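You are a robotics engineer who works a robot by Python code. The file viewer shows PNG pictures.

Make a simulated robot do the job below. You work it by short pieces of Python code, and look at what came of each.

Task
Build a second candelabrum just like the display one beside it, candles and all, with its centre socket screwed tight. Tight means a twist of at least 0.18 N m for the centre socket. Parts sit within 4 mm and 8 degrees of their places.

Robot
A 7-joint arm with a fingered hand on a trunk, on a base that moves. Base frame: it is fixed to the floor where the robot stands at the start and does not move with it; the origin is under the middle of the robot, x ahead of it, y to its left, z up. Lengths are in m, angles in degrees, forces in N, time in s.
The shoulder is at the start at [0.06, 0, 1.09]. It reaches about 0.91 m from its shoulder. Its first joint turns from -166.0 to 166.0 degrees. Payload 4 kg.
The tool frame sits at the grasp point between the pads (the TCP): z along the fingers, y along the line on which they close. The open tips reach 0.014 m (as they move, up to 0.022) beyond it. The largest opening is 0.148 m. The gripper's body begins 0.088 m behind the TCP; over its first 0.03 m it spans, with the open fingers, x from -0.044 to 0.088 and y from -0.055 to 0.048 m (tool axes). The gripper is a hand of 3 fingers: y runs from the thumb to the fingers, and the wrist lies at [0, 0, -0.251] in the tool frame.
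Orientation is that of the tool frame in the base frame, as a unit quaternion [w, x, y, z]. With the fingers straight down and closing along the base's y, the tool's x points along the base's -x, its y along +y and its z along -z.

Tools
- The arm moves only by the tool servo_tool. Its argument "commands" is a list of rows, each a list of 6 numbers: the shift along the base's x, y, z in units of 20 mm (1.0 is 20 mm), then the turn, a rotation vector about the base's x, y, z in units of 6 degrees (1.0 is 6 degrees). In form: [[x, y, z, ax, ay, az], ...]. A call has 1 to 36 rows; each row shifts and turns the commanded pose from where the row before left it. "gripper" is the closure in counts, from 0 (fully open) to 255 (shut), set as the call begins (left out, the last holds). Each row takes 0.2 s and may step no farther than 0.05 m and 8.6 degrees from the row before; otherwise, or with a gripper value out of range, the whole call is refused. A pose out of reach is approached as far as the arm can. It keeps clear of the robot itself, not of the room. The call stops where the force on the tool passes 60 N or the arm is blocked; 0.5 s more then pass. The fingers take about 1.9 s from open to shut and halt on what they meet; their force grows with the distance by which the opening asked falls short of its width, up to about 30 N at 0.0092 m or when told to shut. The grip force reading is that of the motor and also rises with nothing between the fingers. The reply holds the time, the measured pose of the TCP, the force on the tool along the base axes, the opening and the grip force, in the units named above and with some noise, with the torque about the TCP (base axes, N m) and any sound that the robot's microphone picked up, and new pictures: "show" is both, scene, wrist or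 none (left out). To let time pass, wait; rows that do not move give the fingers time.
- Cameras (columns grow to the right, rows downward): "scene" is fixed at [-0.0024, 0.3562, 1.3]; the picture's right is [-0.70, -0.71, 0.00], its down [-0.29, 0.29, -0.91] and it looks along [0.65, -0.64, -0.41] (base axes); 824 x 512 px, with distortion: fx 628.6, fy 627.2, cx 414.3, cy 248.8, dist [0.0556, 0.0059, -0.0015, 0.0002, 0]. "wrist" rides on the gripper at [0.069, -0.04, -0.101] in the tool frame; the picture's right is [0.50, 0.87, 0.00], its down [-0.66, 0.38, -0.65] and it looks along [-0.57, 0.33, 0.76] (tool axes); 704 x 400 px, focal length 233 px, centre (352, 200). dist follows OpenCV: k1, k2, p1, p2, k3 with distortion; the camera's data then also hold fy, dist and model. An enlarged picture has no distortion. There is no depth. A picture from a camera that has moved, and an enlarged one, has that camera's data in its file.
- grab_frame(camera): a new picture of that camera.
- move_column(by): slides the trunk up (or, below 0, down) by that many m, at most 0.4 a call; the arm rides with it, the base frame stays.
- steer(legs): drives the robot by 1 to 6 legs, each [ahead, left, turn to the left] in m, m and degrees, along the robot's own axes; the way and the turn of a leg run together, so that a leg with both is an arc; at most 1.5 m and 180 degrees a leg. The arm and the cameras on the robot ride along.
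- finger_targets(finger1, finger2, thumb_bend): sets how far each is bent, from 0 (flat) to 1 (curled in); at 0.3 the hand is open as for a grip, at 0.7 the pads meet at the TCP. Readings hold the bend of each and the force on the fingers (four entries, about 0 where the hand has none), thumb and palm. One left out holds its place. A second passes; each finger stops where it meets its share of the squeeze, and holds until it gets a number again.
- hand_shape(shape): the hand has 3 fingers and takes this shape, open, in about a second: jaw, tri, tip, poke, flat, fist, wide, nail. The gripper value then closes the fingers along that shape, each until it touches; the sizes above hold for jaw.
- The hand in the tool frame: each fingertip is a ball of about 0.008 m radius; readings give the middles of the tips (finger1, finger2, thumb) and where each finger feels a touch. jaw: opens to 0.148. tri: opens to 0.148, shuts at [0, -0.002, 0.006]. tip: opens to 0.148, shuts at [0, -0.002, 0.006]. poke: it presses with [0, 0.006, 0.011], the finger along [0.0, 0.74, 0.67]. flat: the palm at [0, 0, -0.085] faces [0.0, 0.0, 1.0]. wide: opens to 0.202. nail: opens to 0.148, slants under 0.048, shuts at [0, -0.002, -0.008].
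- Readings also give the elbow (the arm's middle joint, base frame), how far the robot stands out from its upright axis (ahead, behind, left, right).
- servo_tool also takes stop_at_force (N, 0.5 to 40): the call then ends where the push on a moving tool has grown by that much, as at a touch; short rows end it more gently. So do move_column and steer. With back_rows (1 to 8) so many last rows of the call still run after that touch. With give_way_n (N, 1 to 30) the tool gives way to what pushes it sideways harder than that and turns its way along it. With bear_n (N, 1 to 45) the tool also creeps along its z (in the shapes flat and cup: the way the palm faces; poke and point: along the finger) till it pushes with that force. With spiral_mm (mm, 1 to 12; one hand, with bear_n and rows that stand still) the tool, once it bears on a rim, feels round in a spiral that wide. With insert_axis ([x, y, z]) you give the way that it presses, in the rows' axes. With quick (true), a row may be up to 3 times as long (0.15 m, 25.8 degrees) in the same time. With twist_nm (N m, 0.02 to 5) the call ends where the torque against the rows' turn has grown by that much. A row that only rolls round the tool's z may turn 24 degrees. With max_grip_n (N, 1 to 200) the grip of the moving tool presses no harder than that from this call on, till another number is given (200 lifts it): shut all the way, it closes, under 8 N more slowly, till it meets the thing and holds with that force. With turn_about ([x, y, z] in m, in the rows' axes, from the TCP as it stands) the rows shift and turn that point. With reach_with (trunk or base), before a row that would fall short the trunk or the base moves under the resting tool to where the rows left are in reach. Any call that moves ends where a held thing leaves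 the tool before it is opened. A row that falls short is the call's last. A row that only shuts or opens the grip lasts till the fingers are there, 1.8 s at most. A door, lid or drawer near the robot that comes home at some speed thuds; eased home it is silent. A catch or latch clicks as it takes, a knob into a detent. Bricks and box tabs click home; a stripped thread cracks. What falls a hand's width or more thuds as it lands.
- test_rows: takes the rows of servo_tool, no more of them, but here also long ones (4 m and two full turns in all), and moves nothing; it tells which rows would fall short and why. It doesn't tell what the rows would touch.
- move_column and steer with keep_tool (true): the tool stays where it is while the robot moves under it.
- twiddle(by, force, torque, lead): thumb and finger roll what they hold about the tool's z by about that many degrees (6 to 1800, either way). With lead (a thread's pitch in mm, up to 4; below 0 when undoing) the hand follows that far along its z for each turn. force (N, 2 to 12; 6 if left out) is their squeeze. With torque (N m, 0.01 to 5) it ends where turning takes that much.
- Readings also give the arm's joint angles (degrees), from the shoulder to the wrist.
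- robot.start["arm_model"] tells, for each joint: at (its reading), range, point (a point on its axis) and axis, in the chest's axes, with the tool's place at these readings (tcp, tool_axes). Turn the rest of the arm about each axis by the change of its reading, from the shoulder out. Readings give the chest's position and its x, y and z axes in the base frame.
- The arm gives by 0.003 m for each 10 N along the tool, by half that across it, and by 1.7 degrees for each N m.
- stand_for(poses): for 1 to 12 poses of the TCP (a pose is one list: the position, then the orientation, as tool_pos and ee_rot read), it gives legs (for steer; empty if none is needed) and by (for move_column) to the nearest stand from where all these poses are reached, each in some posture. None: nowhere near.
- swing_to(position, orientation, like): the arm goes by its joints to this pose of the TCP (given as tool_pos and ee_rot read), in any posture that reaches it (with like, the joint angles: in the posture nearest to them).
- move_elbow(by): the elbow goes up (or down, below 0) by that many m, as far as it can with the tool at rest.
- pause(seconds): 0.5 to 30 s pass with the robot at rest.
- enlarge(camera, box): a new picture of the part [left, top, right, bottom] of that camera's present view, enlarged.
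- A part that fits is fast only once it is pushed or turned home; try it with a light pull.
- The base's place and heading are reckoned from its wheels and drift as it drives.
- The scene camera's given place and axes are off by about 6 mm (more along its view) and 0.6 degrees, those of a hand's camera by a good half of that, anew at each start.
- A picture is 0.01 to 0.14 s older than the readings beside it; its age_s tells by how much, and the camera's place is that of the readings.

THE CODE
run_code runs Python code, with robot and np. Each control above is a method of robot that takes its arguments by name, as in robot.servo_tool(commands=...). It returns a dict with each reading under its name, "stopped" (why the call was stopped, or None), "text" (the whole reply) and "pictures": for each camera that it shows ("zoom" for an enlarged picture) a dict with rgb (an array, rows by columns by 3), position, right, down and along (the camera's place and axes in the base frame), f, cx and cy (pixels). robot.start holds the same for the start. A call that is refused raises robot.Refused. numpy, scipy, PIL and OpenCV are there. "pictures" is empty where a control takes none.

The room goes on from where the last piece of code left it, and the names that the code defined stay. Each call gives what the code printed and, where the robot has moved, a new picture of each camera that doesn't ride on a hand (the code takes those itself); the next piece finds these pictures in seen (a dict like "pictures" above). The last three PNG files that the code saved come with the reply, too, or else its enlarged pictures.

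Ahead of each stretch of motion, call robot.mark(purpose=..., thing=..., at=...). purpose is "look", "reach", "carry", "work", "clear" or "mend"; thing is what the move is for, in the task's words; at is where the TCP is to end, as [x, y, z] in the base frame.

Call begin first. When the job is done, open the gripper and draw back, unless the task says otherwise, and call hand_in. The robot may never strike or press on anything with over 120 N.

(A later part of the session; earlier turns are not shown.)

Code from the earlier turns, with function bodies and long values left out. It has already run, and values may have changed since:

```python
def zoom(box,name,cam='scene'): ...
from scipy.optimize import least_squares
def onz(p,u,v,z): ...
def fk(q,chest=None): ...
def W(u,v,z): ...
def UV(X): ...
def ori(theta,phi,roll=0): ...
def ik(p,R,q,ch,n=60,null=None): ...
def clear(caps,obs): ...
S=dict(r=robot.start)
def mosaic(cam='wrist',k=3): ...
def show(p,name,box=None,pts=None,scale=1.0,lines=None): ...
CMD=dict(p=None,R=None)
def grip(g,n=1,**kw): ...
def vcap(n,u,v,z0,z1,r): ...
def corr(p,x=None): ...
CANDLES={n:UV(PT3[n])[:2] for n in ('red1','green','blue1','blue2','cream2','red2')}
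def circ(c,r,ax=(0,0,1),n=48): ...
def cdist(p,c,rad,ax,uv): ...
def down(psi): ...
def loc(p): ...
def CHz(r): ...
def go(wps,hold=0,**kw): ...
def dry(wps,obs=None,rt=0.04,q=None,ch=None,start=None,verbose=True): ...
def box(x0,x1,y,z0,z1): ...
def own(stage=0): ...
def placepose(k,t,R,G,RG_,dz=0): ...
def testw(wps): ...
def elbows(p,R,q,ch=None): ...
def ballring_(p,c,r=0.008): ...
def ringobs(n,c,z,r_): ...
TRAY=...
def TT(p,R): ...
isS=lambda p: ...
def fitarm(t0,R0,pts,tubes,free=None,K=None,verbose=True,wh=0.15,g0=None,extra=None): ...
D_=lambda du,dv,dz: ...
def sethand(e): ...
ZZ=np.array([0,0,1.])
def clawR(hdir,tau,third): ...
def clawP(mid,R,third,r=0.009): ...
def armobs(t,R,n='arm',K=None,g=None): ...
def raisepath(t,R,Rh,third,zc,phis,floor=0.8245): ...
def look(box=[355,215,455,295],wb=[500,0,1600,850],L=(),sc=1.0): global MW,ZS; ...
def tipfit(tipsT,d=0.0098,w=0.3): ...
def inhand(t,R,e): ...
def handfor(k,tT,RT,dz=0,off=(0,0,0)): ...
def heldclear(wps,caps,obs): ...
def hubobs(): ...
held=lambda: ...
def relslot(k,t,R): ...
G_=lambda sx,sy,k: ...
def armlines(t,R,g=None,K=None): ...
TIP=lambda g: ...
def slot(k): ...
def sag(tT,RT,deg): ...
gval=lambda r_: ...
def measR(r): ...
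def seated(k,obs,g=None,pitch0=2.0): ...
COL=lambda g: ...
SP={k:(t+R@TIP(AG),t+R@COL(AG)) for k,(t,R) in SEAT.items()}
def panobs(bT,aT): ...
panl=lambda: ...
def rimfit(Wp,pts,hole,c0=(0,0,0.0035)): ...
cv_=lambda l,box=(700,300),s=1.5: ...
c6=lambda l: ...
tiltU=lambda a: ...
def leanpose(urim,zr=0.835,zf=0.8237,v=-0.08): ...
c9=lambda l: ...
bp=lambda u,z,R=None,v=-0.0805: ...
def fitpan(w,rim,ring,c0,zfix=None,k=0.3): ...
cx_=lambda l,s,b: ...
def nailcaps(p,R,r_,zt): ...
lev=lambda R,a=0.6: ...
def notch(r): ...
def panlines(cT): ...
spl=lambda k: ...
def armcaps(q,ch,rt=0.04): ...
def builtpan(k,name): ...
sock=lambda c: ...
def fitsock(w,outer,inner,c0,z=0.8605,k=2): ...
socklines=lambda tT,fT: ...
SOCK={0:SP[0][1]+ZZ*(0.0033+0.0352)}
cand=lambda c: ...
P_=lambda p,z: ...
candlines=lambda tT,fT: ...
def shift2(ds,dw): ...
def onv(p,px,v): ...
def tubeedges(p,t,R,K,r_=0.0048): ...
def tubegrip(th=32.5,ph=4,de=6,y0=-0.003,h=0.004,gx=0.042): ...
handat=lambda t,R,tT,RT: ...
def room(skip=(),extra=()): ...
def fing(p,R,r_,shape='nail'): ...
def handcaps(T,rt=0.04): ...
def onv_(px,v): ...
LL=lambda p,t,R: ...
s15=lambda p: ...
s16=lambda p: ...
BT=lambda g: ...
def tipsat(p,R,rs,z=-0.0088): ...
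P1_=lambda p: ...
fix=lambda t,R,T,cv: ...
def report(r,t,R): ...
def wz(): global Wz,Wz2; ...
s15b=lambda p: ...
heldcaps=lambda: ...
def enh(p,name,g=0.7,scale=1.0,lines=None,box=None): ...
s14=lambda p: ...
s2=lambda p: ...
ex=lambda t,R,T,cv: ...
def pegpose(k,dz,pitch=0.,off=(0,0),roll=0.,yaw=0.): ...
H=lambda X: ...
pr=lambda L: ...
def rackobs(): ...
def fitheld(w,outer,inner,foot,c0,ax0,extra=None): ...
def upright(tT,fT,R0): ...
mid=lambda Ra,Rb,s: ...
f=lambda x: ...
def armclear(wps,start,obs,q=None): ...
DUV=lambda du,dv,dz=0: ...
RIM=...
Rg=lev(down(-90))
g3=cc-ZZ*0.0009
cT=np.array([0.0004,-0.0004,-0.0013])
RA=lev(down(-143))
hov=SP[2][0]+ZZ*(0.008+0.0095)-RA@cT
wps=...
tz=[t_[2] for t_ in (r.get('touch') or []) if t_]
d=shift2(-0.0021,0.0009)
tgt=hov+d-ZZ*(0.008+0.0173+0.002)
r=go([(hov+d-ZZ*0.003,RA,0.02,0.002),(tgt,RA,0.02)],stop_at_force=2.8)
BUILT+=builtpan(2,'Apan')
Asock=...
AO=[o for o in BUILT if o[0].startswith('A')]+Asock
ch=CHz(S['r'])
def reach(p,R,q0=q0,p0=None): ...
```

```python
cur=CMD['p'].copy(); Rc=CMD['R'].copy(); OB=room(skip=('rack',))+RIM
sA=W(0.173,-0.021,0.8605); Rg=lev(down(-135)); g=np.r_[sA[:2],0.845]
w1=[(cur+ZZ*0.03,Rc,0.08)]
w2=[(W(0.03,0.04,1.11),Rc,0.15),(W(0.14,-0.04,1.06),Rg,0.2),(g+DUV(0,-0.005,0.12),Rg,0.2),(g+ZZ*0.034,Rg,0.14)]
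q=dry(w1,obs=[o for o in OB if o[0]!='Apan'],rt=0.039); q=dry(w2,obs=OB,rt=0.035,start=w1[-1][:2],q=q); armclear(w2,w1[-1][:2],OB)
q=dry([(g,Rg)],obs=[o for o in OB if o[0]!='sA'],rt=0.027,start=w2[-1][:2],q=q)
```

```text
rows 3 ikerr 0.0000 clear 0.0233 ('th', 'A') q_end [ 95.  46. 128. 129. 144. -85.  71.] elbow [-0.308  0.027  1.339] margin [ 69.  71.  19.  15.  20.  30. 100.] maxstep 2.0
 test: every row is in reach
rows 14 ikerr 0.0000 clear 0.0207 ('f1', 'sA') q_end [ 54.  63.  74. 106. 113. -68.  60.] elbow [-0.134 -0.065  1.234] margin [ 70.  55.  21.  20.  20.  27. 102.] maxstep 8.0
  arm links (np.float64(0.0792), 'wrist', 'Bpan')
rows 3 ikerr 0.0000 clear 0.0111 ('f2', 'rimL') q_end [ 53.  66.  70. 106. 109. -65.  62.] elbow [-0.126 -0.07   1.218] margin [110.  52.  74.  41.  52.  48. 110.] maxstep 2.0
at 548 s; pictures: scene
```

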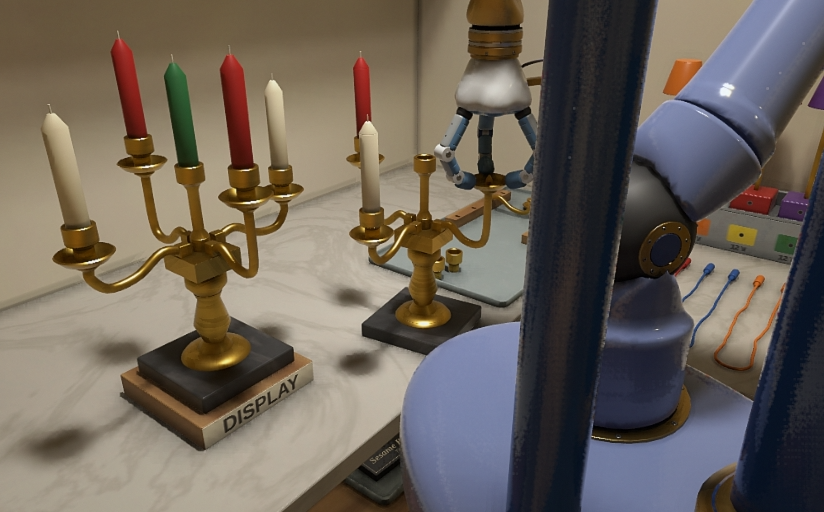

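```python
robot.mark(purpose='clear',thing='third drip pan',at=[float(x) for x in w1[-1][0]])
r=grip(gval(0.039)); r=go(w1)
robot.mark(purpose='reach',thing='candle socket for the front arm',at=[float(x) for x in g])
r=go(w2,gripper=gval(0.027))
Wz=robot.enlarge(camera='wrist',box=[300,125,400,200])['pictures']['zoom']; enh(loc(Wz),'m.png',g=0.7,scale=1.5,lines=sock(sA))
ZS=corr(zoom([460,160,520,220],'z.png')); enh(ZS,'z.png',g=0.7,scale=1.2,lines=spl(2))
```

```text
t 549.5 stop  | uv [0.0061 0.1069 1.0575] F [-0.25, -0.13, 0.22] T [0.03, 0.0, -0.02] gap 0.0618 grip 0.0 ff [0.1, 0.0, 0.0, 0.0] 
  q [94.3, 46.5, 124.3, 133.8, 141.3, -80.0, 72.5] tips [[0.0337, 0.0197, 0.0001], [-0.0332, 0.0203, 0.0], [0.0005, -0.0387, -0.0004]] touch None
t 550.4 stop  | uv [0.0055 0.1075 1.0875] F [0.6, -0.5, -0.3] T [0.03, -0.04, 0.02] gap 0.0618 grip 0.0 ff [0.0, 0.1, 0.0, 0.1] 
  q [95.0, 46.5, 128.0, 129.6, 143.8, -84.9, 71.4] tips [[0.0337, 0.0197, 0.0001], [-0.0332, 0.0203, 0.0], [0.0005, -0.0387, -0.0004]] touch None
  cmd-meas mm [3.1 1.2 3.2] deg [-0.86  0.19  0.37]
t 553.6 stop  | uv [ 0.1698 -0.0228  0.8778] F [-0.5, 0.8, 0.4] T [-0.01, 0.0, 0.0] gap 0.0385 grip 0.2 ff [0.0, 0.0, 0.0, 0.0] 
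  q [54.6, 63.8, 74.2, 106.6, 111.1, -69.1, 60.4] tips [[0.0242, 0.0128, -0.0086], [-0.0232, 0.0144, -0.0079], [-0.0005, -0.0271, -0.0075]] touch None
  cmd-meas mm [3.3 3.  2.4] deg [-0.77  0.23  0.24]
at 554 s; pictures: scene, m.png, z.png
```

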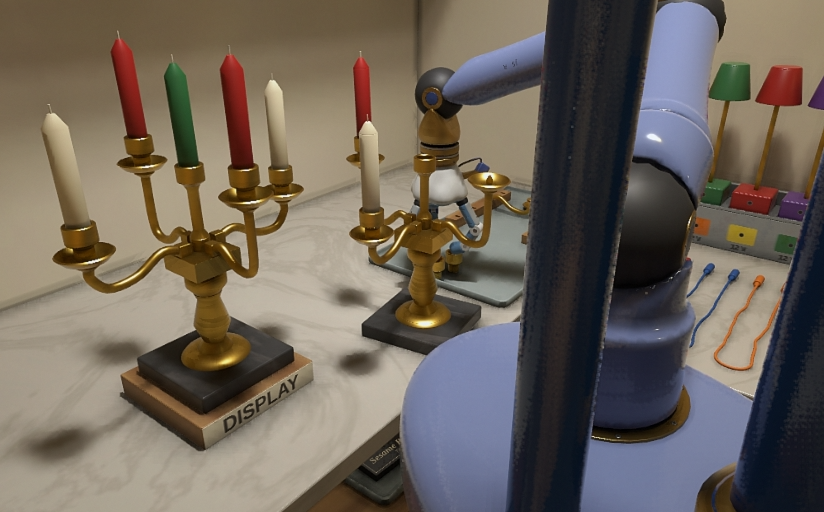

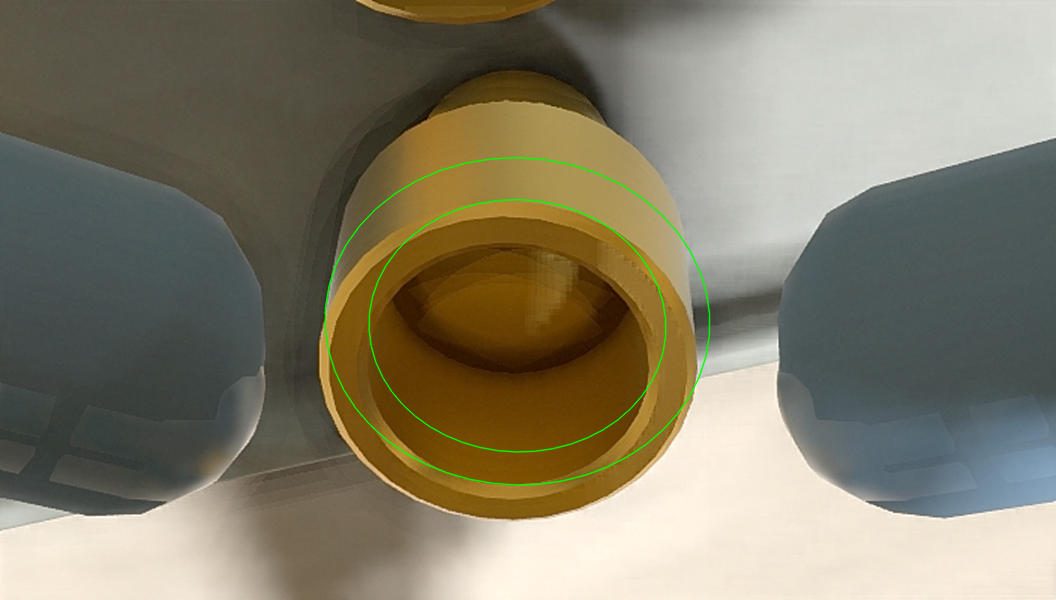

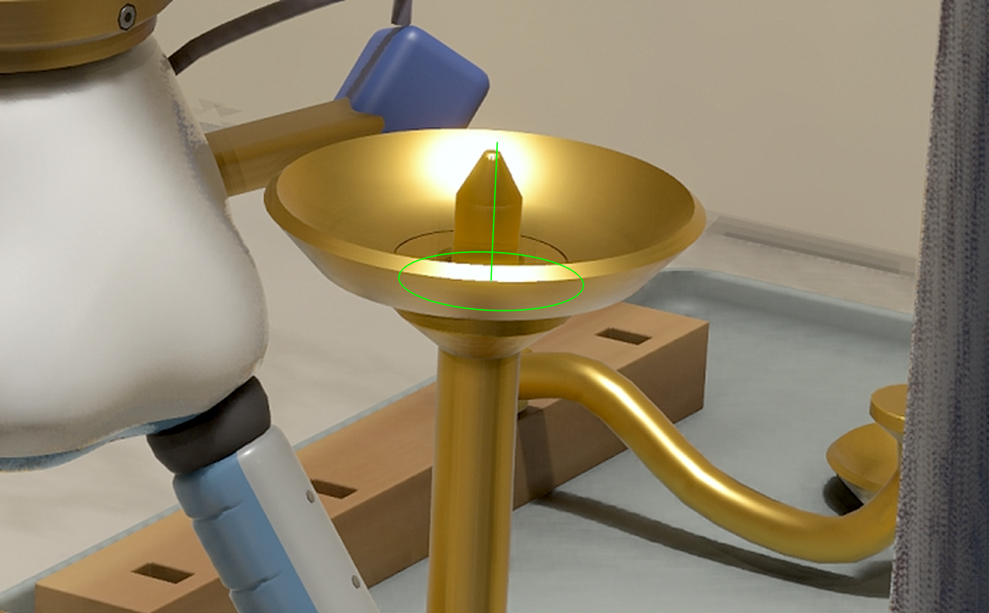

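```python
wz_=loc(Wz)
outer=s15([(319,362),(335,295),(378,243),(440,210),(505,201),(575,212),(635,245),(680,298),(697,365),(682,425),(640,476),(575,510),(510,519),(440,508),(378,473),(335,420)])
inner=s15([(352,368),(372,305),(425,258),(505,243),(590,260),(645,310),(663,370),(645,430),(590,480),(510,498),(430,480),(372,430)])
sAm=fitsock(wz_,outer,inner,sA,k=0.7)
g=np.r_[sAm[:2],sAm[2]-0.0145]
dry([(g+ZZ*0.02,Rg,0.05,0.006),(g,Rg,0.05)],obs=[o for o in OB if o[0]!='sA'],rt=0.027)
r=go([(g+ZZ*0.02,Rg,0.05,0.006),(g,Rg,0.05)])
r=grip(255,n=1,max_grip_n=9); r=grip(255,n=2); notch(r)
Wz=robot.enlarge(camera='wrist',box=[295,140,405,225])['pictures']['zoom']; enh(loc(Wz),'m.png',g=0.65,scale=1.6,lines=sock(sAm))
```

```text
socket top [ 0.1746 -0.0179  0.8612] [ 0.1  0.   0.1  0.2  0.1  0.1  0.1  0.   0.1  0.1  0.1  0.1  0.1  0.1  0.  -0.   0.3  0.2  0.2 -0.1  0.2  0.2  0.2  0.2  0.3  0.2  0.3  0.3  0.5]
rows 4 ikerr 0.0000 clear 0.0139 ('f1', 'sB') q_end [ 53.  66.  71. 106. 108. -66.  62.] elbow [-0.126 -0.072  1.214] margin [110.  52.  73.  41.  53.  46. 110.] maxstep 1.0
 test: every row is in reach
t 554.8 stop  | uv [ 0.1725 -0.0188  0.8432] F [0.0, 0.2, 1.0] T [0.02, 0.01, 0.04] gap 0.0385 grip 0.1 ff [0.1, 0.0, 0.1, 0.0] 
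  q [52.6, 66.2, 70.4, 106.8, 107.9, -65.9, 62.3] tips [[0.0242, 0.0128, -0.0086], [-0.0232, 0.0144, -0.0079], [-0.0005, -0.0271, -0.0075]] touch None
  cmd-meas mm [1.9 2.3 3.8] deg [-0.72  0.1   0.33]
t 555.9 stop  | uv [ 0.1726 -0.0188  0.843 ] F [-0.01, -0.12, 0.16] T [0.02, 0.0, -0.02] gap 0.0251 grip 9.2 ff [4.9, 4.9, 3.9, 0.1] 
  q [52.6, 66.2, 70.3, 106.8, 107.8, -65.8, 62.4] tips [[0.017, 0.009, -0.0082], [-0.018, 0.0102, -0.0089], [0.0002, -0.0211, -0.0071]] touch [[0.0112, 0.0076, -0.0072], [-0.0125, 0.0074, -0.0079], [-0.0011, -0.0152, -0.0082]]
t 556.4 stop  | uv [ 0.1726 -0.0188  0.843 ] F [0.24, 0.19, -0.43] T [0.01, 0.03, 0.02] gap 0.0256 grip 6.0 ff [5.2, 5.3, 4.3, 0.0] 
  q [52.6, 66.2, 70.3, 106.8, 107.8, -65.8, 62.4] tips [[0.017, 0.009, -0.0082], [-0.0176, 0.0104, -0.0093], [-0.0003, -0.0209, -0.0093]] touch [[0.0117, 0.0062, -0.0084], [-0.0118, 0.007, -0.0089], [-0.0006, -0.0148, -0.0088]]
  tip r 19.2 z -8.2 touch r 13.2 z -8.4  angle 2
  tip r 20.4 z -9.3 touch r 13.7 z -8.9  angle -3
  tip r 20.9 z -9.3 touch r 14.8 z -8.8  angle -5
at 556 s; pictures: scene, m.png
```

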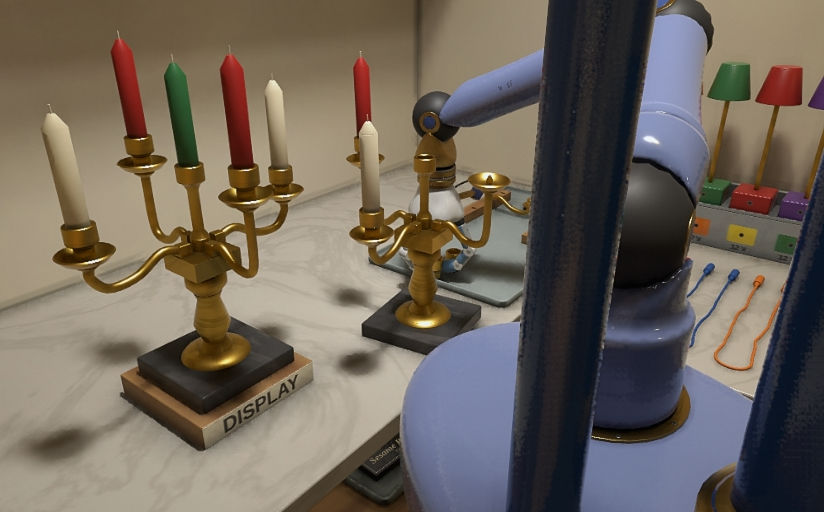

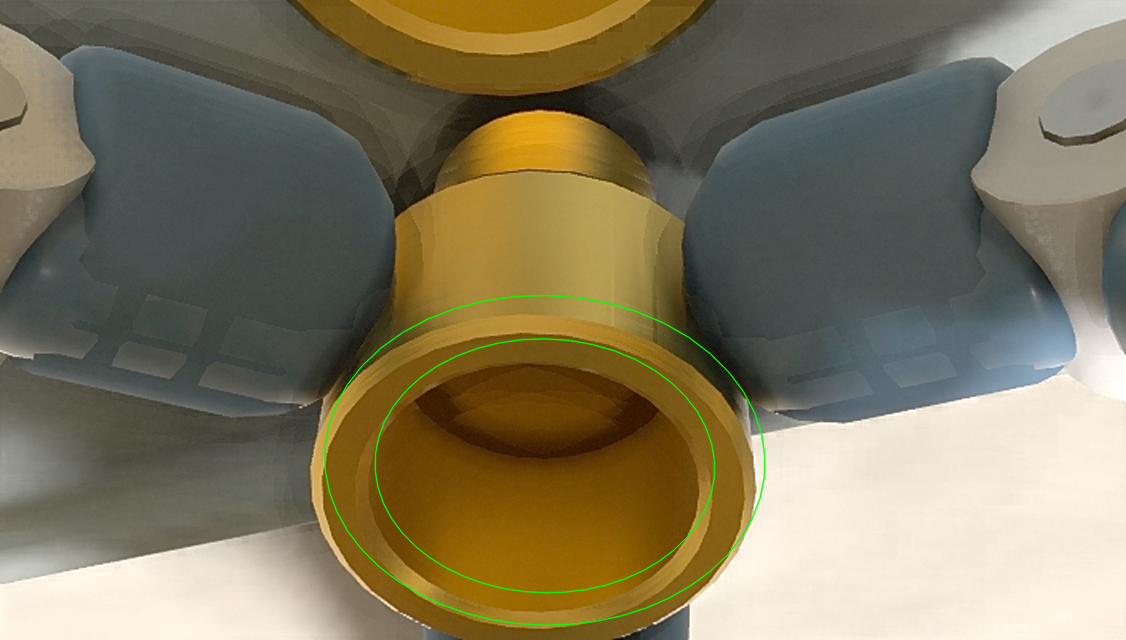

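```python
wz_=loc(Wz)
outer=s16([(311,478),(328,408),(375,360),(450,324),(532,314),(615,326),(690,367),(738,422),(756,490),(740,550),(700,600),(400,615),(345,565),(320,522)])
inner=s16([(355,485),(378,420),(440,370),(532,352),(625,372),(690,425),(712,490),(690,560),(620,612),(535,627),(445,610),(378,555)])
foot=s16([(438,185),(455,148),(495,120),(545,109),(595,121),(635,155),(653,192)])
tT,fT=fitheld(wz_,outer,inner,foot,sAm,ZZ.copy())
TRAY[:]=[o for o in TRAY if o[0]!='sA']; OB=room(skip=('rack',))+RIM
spA=SP[2][0]+np.array([0,0,-0.001])+shift2(-0.0006,0)*0
RS=upright(tT,fT,down(-143)); hov=spA+np.array([-0.0001,0.003,0])+ZZ*0.008-RS@fT
wps=[(g+DUV(0,-0.004,0.06),Rg,0.12),(W(0.14,-0.04,1.05),Rg,0.22),(hov+DUV(0.012,-0.045,0.03),RS,0.2,0.025),(hov+ZZ*0.012,RS,0.1,0.008),(hov,RS,0.06)]
q=dry(wps,obs=OB,rt=0.021); heldclear(wps,[('sock',tT,fT-np.array([0,0,0.008]),0.01)],[o for o in OB if o[0] not in ('A','rimL')])
robot.mark(purpose='carry',thing='candle socket to the front arm',at=[float(x) for x in hov-ZZ*0.022])
r=go(wps); notch(r)
MW=mosaic()
Wz=robot.enlarge(camera='wrist',box=[295,120,405,235])['pictures']['zoom']; enh(loc(Wz),'m.png',g=0.65,scale=1.7,lines=socklines(tT,fT)+spl(2))
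ZS=corr(zoom([455,135,525,200],'z.png')); enh(ZS,'z.png',g=0.7,scale=1.4,lines=socklines(tT,fT)+spl(2))
```

```text
top in tool [ -0.   -1.  -17.5] foot [-0.9 -0.1 17.7] tilt in hand 2.0 world 1.6 [-0.   0.1 -0.  -0.1 -0.2 -0.1 -0.2 -0.1  0.   0.1  0.2  0.1 -0.1 -0.1 -0.1  0.   0.2  0.2  0.2  0.1 -0.1 -0.   0.  -0.   0.1 -0.1 -0.2  0.   0.   0.2  0.1
 -0.2 -0.2]
shift mm [0.1 0.7] cond 2.0
rows 15 ikerr 0.0000 clear 0.0149 ('f1', 'sB') q_end [ 97.  44. 129. 129. 145. -84.  70.] elbow [-0.308  0.041  1.35 ] margin [ 67.  53.  17.  18.  18.  26. 102.] maxstep 8.0
 test: every row is in reach
 held clear (np.float64(0.0183), 'sock', 'sB')
t 559.8 stop  | uv [0.0044 0.1057 1.0877] F [-0.9, -0.5, -0.4] T [0.04, 0.0, 0.02] gap 0.0248 grip 8.5 ff [6.2, 6.4, 6.0, 0.0] 
  q [95.9, 45.0, 128.8, 129.9, 143.8, -84.7, 71.1] tips [[0.0163, 0.0092, -0.0092], [-0.0176, 0.0084, -0.009], [0.0001, -0.0202, -0.0082]] touch [[0.0105, 0.0059, -0.009], [-0.0133, 0.007, -0.0084], [-0.0013, -0.0165, -0.0092]]
  cmd-meas mm [3.6 1.9 4.2] deg [-0.95 -0.05  0.46]
  tip r 18.7 z -9.2 touch r 12.0 z -9.0  angle -2
  tip r 19.5 z -9.0 touch r 15.0 z -8.4  angle -8
  tip r 20.2 z -8.2 touch r 16.6 z -9.2  angle 15
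at 560 s; pictures: scene, m.png, z.png
```

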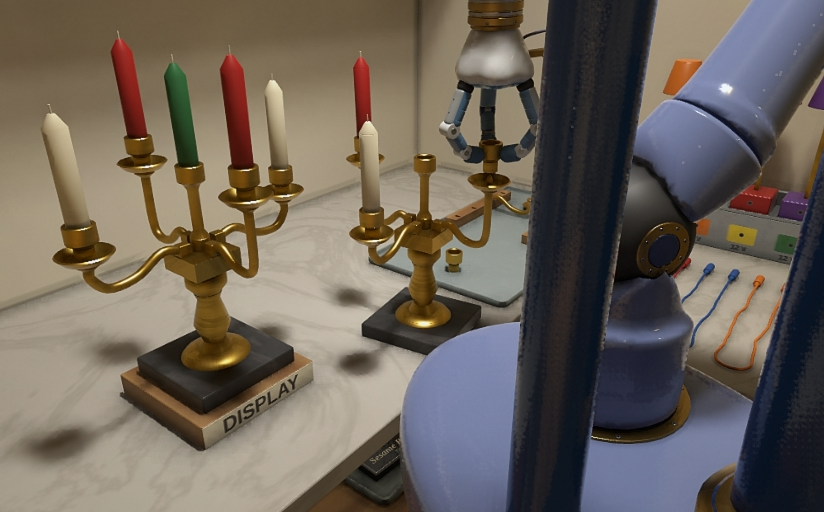

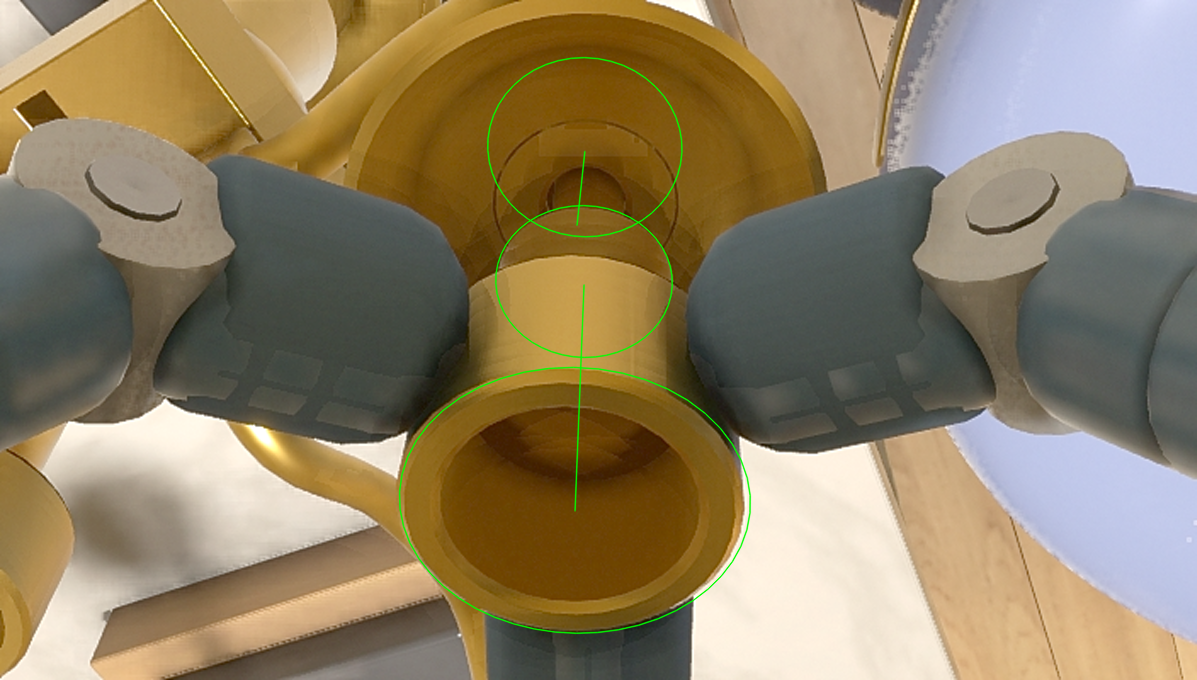

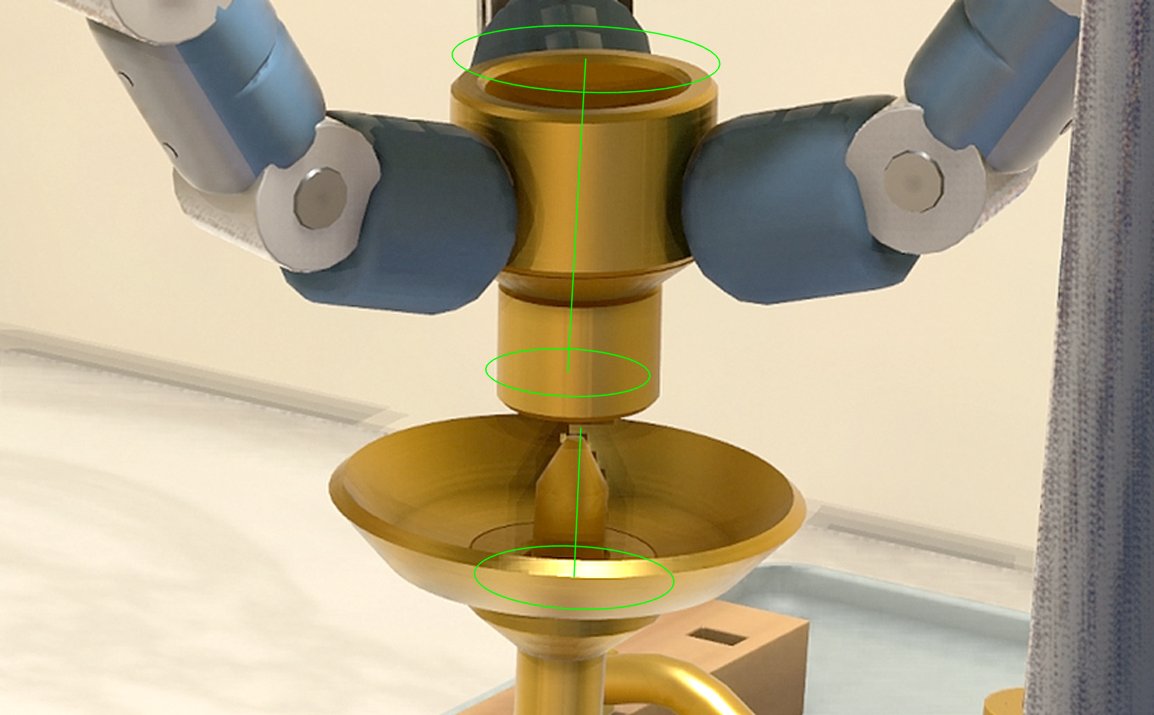

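```python
d=shift2(-0.0003,0.0)
tgt=hov+d-ZZ*0.0212
r=go([(tgt,RS,0.018)],stop_at_force=3.2); notch(r)
ZS=corr(zoom([455,145,525,210],'z.png')); enh(ZS,'z.png',g=0.7,scale=1.3,lines=spl(2)+[circ(SP[2][1]+ZZ*0.0375,0.0144)])
Wz=robot.enlarge(camera='wrist',box=[295,140,405,235])['pictures']['zoom']; enh(loc(Wz),'m.png',g=0.65,scale=1.4)
```

```text
shift mm [0.1 0.3] cond 1.7
t 561.8 stop stopped in row 6: the force on the tool changed by as much as was asked; the commanded pos | uv [0.0042 0.105  1.071 ] F [-0.5, 0.4, -0.4] T [0.0, -0.02, 0.0] gap 0.0252 grip 9.1 ff [7.1, 6.8, 6.4, 0.0] 
  q [95.4, 45.1, 126.7, 132.3, 142.4, -81.9, 71.7] tips [[0.0163, 0.0092, -0.0092], [-0.017, 0.0093, -0.0086], [0.0001, -0.0202, -0.0082]] touch [[0.0098, 0.0063, -0.0093], [-0.0131, 0.0054, -0.008], [-0.001, -0.0158, -0.0097]]
  stopped at [0.0077 0.1072 1.0743] short of the end by mm [ 0.   0.1 -3.5]
  tip r 18.7 z -9.2 touch r 11.7 z -9.3  angle 1
  tip r 19.4 z -8.6 touch r 14.2 z -8.0  angle -7
  tip r 20.2 z -8.2 touch r 15.8 z -9.7  angle 19
at 562 s; pictures: scene, z.png, m.png
```

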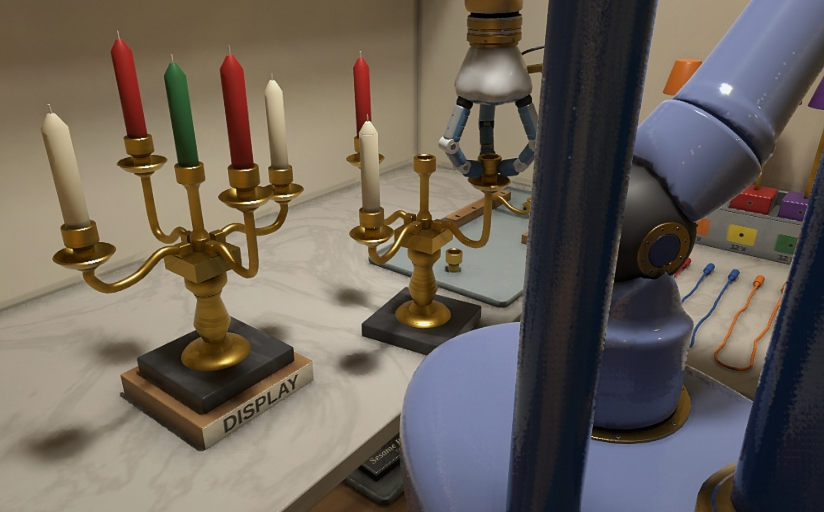

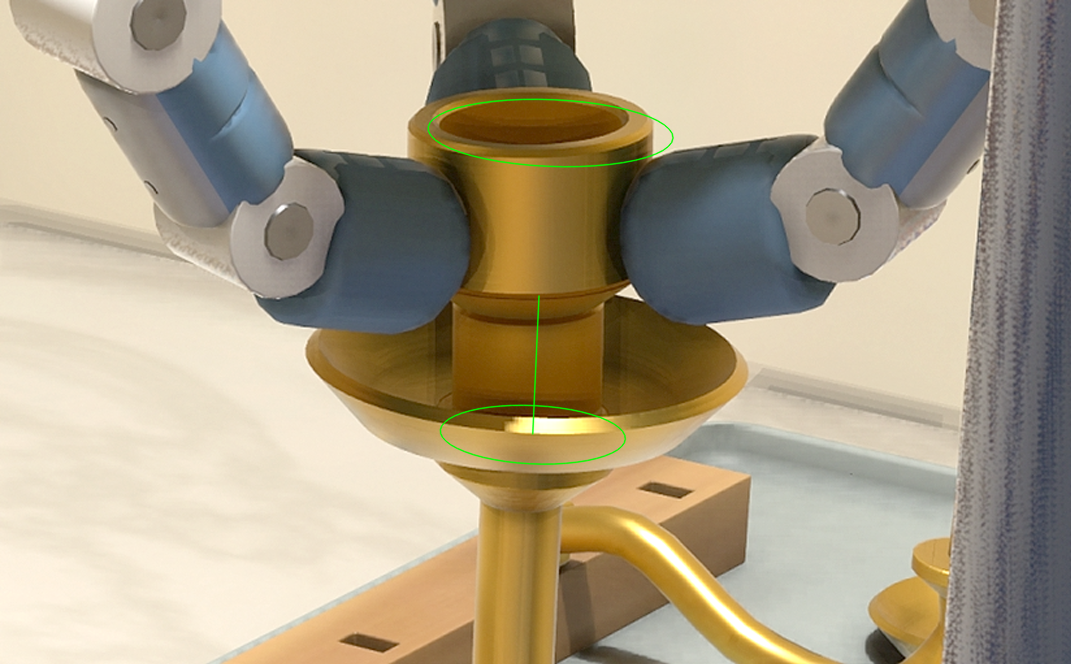

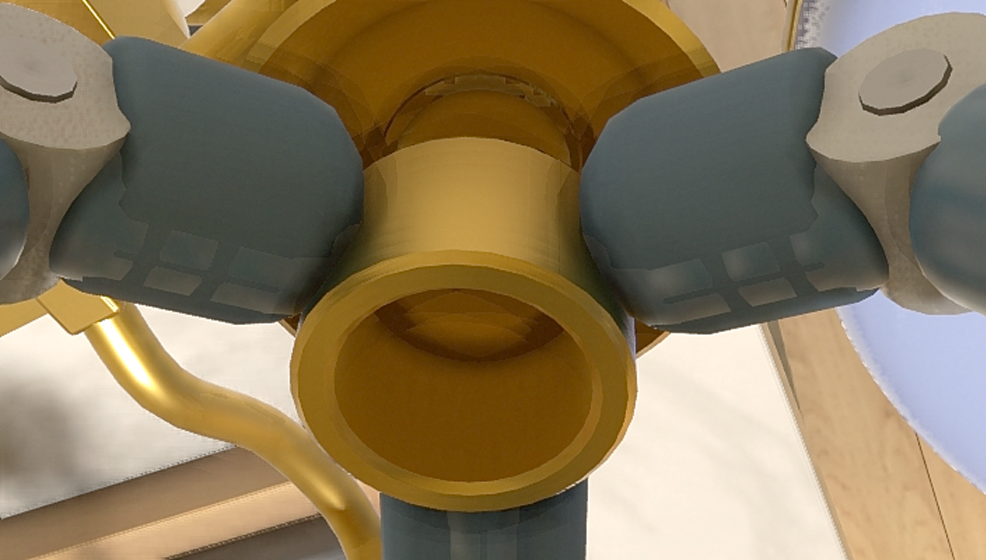

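```python
robot.mark(purpose='clear',thing='front candle socket',at=[float(x) for x in CMD['p']+ZZ*0.035])
r=grip(gval(0.027))
ZS=corr(zoom([455,145,525,210],'z.png')); enh(ZS,'z.png',g=0.7,scale=1.3,lines=spl(2)+[circ(SP[2][1]+ZZ*0.0375,0.0144)])
Wz=robot.enlarge(camera='wrist',box=[295,140,405,235])['pictures']['zoom']; enh(loc(Wz),'m.png',g=0.65,scale=1.4)
BUILT+=Asock; OB=room(skip=('rack',))+RIM
cur=CMD['p'].copy(); Rc=CMD['R'].copy()
cc=W(*CANDLES['green'],0.915); Rg=ori(1.5,-61,-82)
w1=[(cur+ZZ*0.036,Rc,0.09,0.012),(W(0.03,0.0,1.115),Rc,0.2),(cc+DUV(-0.01,0.04,0.115),ori(4,-61,-82),0.235),(cc+ZZ*0.052,Rg,0.15)]
q=dry(w1,obs=[o for o in OB if o[0] not in('Apan',)],rt=0.027); armclear(w1,(cur,Rc),OB)
q=dry([(cc,Rg)],obs=[o for o in OB if o[0]!='green'],rt=0.027,start=w1[-1][:2],q=q)
```

```text
t 563.0 stop  | uv [0.0047 0.1074 1.0706] F [-0.48, 0.06, 0.19] T [0.01, 0.01, -0.01] gap 0.0371 grip 0.1 ff [0.0, 0.0, 0.1, 0.1] 
  q [95.3, 45.0, 126.6, 132.3, 142.4, -81.8, 71.8] tips [[0.0236, 0.0125, -0.0075], [-0.0236, 0.0129, -0.009], [0.001, -0.027, -0.0086]] touch None
rows 16 ikerr 0.0000 clear 0.0039 ('th', 'Asock') q_end [ 49.  74.  77.  36. 110. -94.  10.] elbow [-0.104 -0.078  1.176] margin [ 69.  44.  17.  18.  19.  21. 101.] maxstep 12.0
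 test: every row is in reach
  arm links (np.float64(0.1013), 'upper', 'Apan')
rows 3 ikerr 0.0000 clear 0.0171 ('f1m', 'blue2') q_end [ 52.  77.  76.  43. 109. -88.  13.] elbow [-0.117 -0.087  1.155] margin [112.  41.  71.  37.  55.  23. 159.] maxstep 3.0
at 563 s; pictures: scene, z.png, m.png
```

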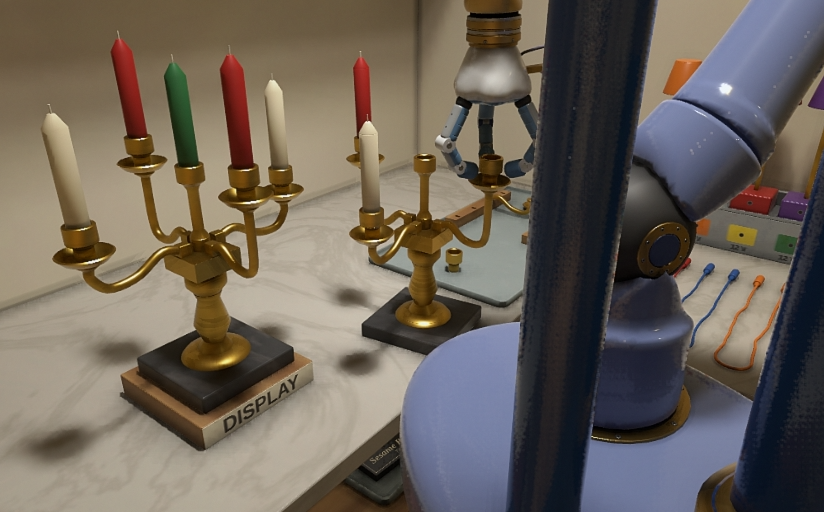

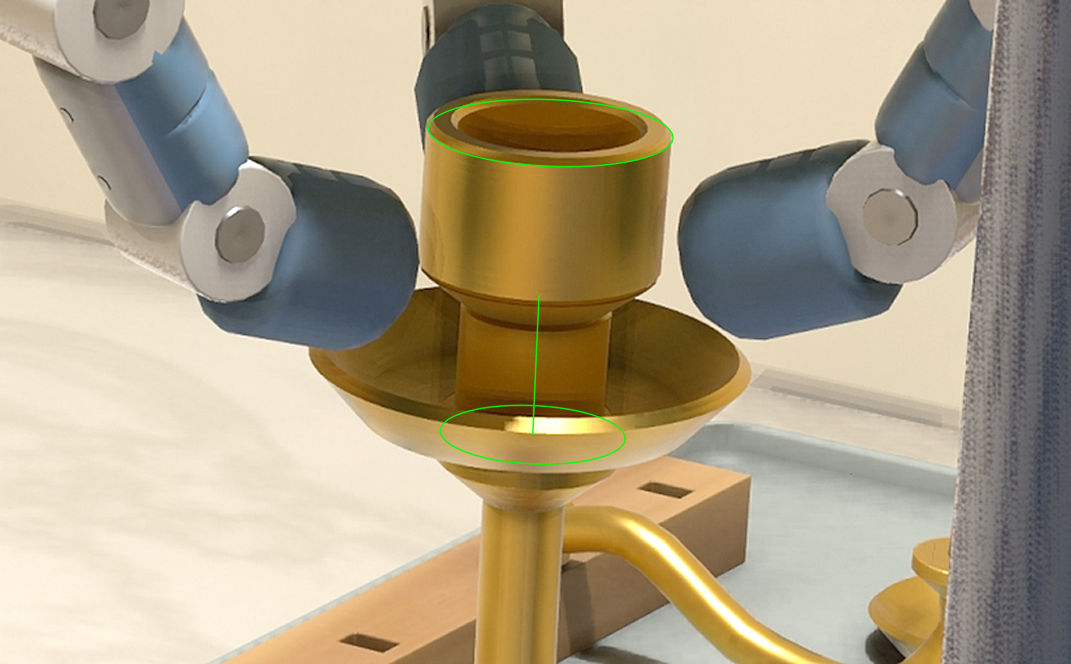

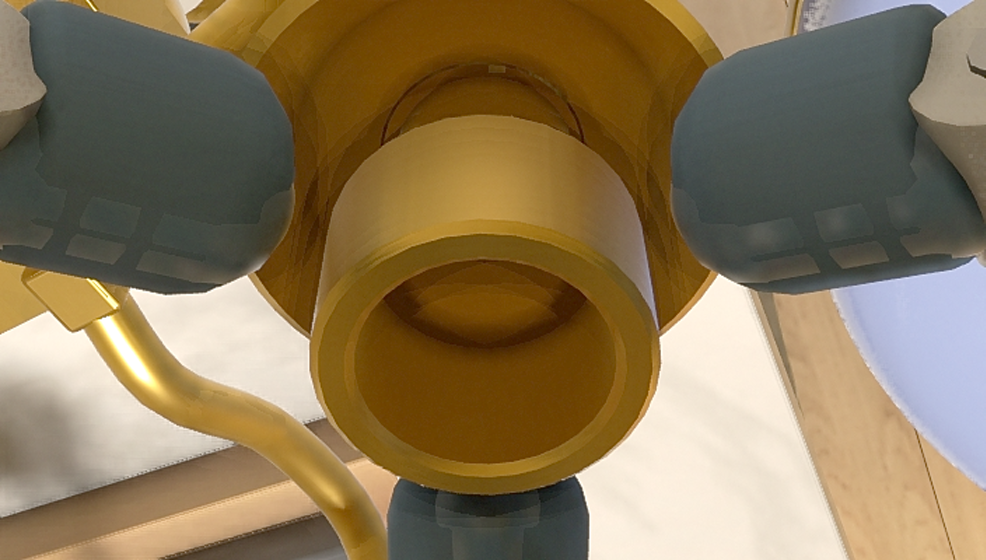

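```python
wz_=loc(Wz)
outer=s14([(310,355),(325,295),(365,252),(425,226),(485,219),(550,227),(608,256),(647,300),(661,358),(645,415),(605,460),(545,487),(485,494),(420,485),(360,453),(323,410)])
oS=np.array([(427,122),(450,101),(500,91),(550,91),(605,98),(650,113),(671,135),(650,157),(605,165),(550,164),(495,157),(447,142)])/1.3
f=lambda x:np.r_[cdist(wz_,x[:3]+x[3:]-ZZ*0.0006,0.0144,ZZ,outer),cdist(ZS,x[:3]-ZZ*0.0006,0.0144,ZZ,oS),x[3:]*0.3,(x[:2]-SP[2][1][:2])*0.5]*1000
rr=least_squares(f,np.r_[SP[2][1]+ZZ*0.038,0,0,0],x_scale=0.001); print(UV(rr.x[:3]),rr.x[3:]*1000,rr.fun.round(1)); SOCK[2]=rr.x[:3].copy(); ERRA=rr.x[3:].copy()
w1[0]=(cur+ZZ*0.04,Rc,0.09,0.012)
robot.mark(purpose='reach',thing='green candle for the centre socket',at=[float(x) for x in cc])
r=go(w1)
MW=mosaic(); w=loc(MW)
show(w,'m.png',box=[300,0,1800,1100],scale=0.9,lines=sum([cand(W(c[0],c[1],0)) for c in CANDLES.values()],[]))
```

```text
[0.0073 0.1048 1.0889] [-1.0624  0.483   3.0098] [-0.1  0.1  0.2  0.1  0.1  0.2  0.2  0.1 -0.1 -0.   0.2  0.2  0.2  0.3  0.2  0.1  0.   0.4  0.5  0.4  0.2 -0.1 -0.1  0.7  0.6  0.3  0.2 -0.  -0.3  0.1  0.9
 -0.2  0.3]
t 566.7 stop  | uv [ 0.1099 -0.3269  0.9637] F [-0.1, 0.4, -0.5] T [-0.03, 0.02, 0.03] gap 0.0374 grip 0.1 ff [0.1, 0.0, 0.1, 0.1] 
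  q [50.6, 74.0, 76.9, 38.8, 109.0, -92.7, 10.7] tips [[0.0243, 0.0131, -0.0078], [-0.0236, 0.0129, -0.009], [0.001, -0.027, -0.0086]] touch None
  cmd-meas mm [2.5 2.1 3.9] deg [-0.73  0.08  0.63]
at 567 s; pictures: scene, m.png
```

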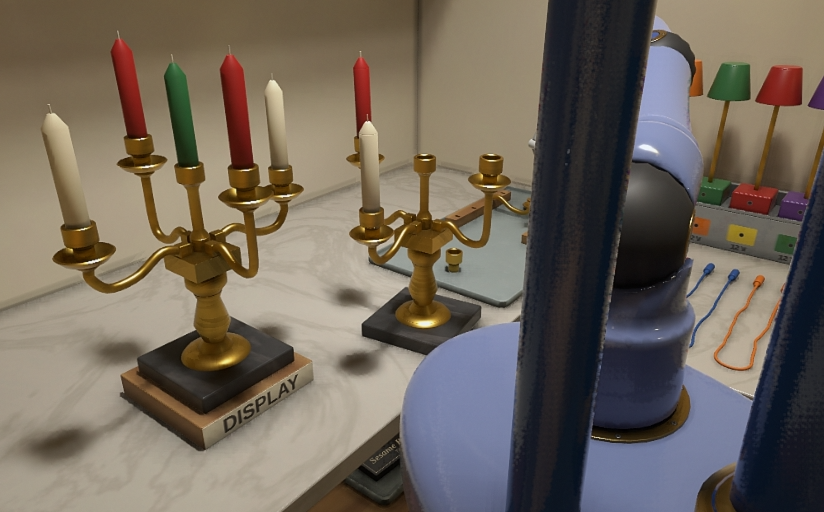

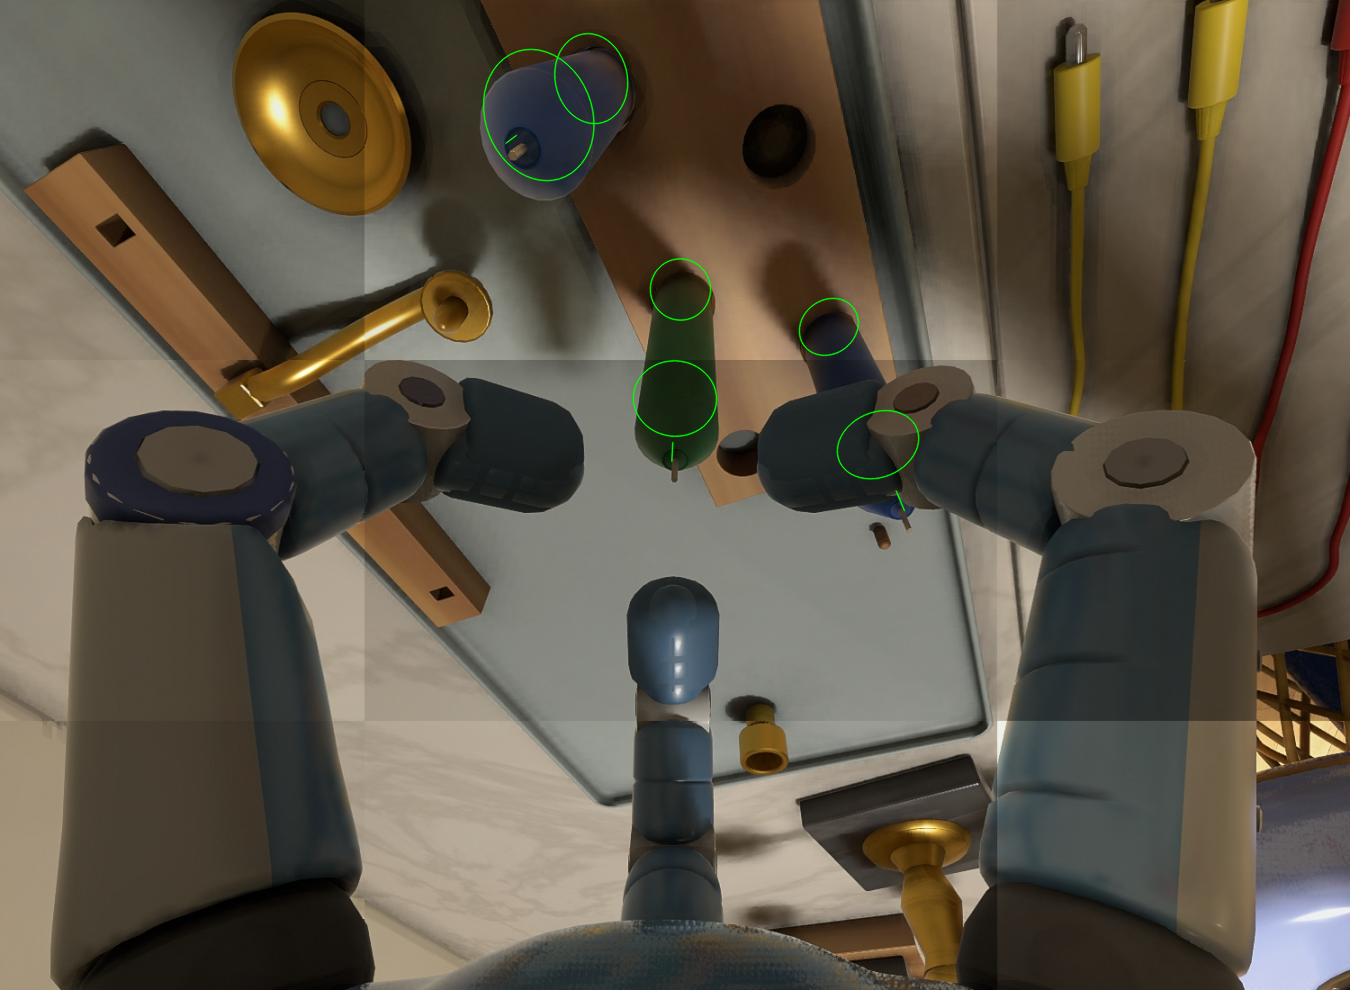

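```python
B_=[300,0]
top=onz(w,*cx_((675,460),0.9,B_),0.9465); print(UV(top), 'blue1',UV(onz(w,*cx_((523,148),0.9,B_),0.9465)))
p4=fitpan(w,cx_([(233,80),(245,38),(285,13),(335,25),(380,65),(405,115),(411,160),(392,203),(355,215),(305,198),(262,158),(240,115)],0.9,B_),cx_([(299,105),(308,85),(325,80),(352,98),(367,128),(360,150),(340,157),(312,138)],0.9,B_),W(0.193,-0.416,0.836),zfix=0.836)
MWg=w
g=np.r_[top[:2],0.916]+np.r_[Rg[:2,2]*0.0088,0]
r=go([(g+ZZ*0.035,Rg,0.07,0.008),(g,Rg,0.07)])
r=grip(255,n=1,max_grip_n=10); r=grip(255,n=2); notch(r)
Wz=robot.enlarge(camera='wrist',box=[270,90,435,290])['pictures']['zoom']; enh(loc(Wz),'m.png',g=0.6,scale=1.8,lines=cand(top))
```

```text
[ 0.1133 -0.3226  0.9465] blue1 [ 0.1124 -0.3891  0.9465]
pan edge centre [ 0.1967 -0.4139  0.835 ] [ 0.2 -0.2  0.2  0.1 -0.2 -0.5 -0.1  0.5  0.1 -0.4 -0.2 -0.2 -0.1 -0.2  0.1 -0.4  0.  -0.3 -0.  -0.3 -0.3]
t 568.0 stop  | uv [ 0.1115 -0.3227  0.9112] F [0.9, 0.7, -0.6] T [0.0, 0.04, 0.02] gap 0.0374 grip 0.0 ff [0.0, 0.0, 0.0, 0.0] 
  q [53.5, 77.2, 75.5, 46.5, 107.9, -86.9, 14.7] tips [[0.0243, 0.0131, -0.0078], [-0.0236, 0.0129, -0.009], [0.001, -0.027, -0.0086]] touch None
  cmd-meas mm [1.9 0.6 5.4] deg [-0.78  0.01  0.64]
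t 569.5 stop  | uv [ 0.1116 -0.3228  0.9115] F [0.19, -0.17, 0.38] T [-0.02, -0.03, 0.02] gap 0.0182 grip 7.5 ff [4.9, 4.3, 4.2, 0.0] 
  q [53.5, 77.1, 75.5, 46.5, 107.9, -86.9, 14.7] tips [[0.0134, 0.0082, -0.0092], [-0.0128, 0.0074, -0.0084], [-0.0003, -0.0179, -0.0081]] touch [[0.0092, 0.0048, -0.0091], [-0.0079, 0.0043, -0.0085], [0.0003, -0.012, -0.0086]]
t 570.3 stop  | uv [ 0.1116 -0.3228  0.9115] F [0.2, 0.2, 0.03] T [0.01, -0.02, -0.01] gap 0.0183 grip 8.5 ff [5.8, 5.2, 5.7, 0.0] 
  q [53.5, 77.1, 75.5, 46.5, 107.9, -86.9, 14.7] tips [[0.0134, 0.0082, -0.0092], [-0.0128, 0.0074, -0.0084], [0.0002, -0.0168, -0.0093]] touch [[0.0088, 0.0038, -0.0098], [-0.0081, 0.0043, -0.0087], [-0.0008, -0.012, -0.0098]]
  tip r 15.7 z -9.2 touch r 9.6 z -9.8  angle 6
  tip r 14.8 z -8.4 touch r 9.2 z -8.7  angle 3
  tip r 16.8 z -9.3 touch r 12.0 z -9.8  angle 6
at 570 s; pictures: scene, m.png
```

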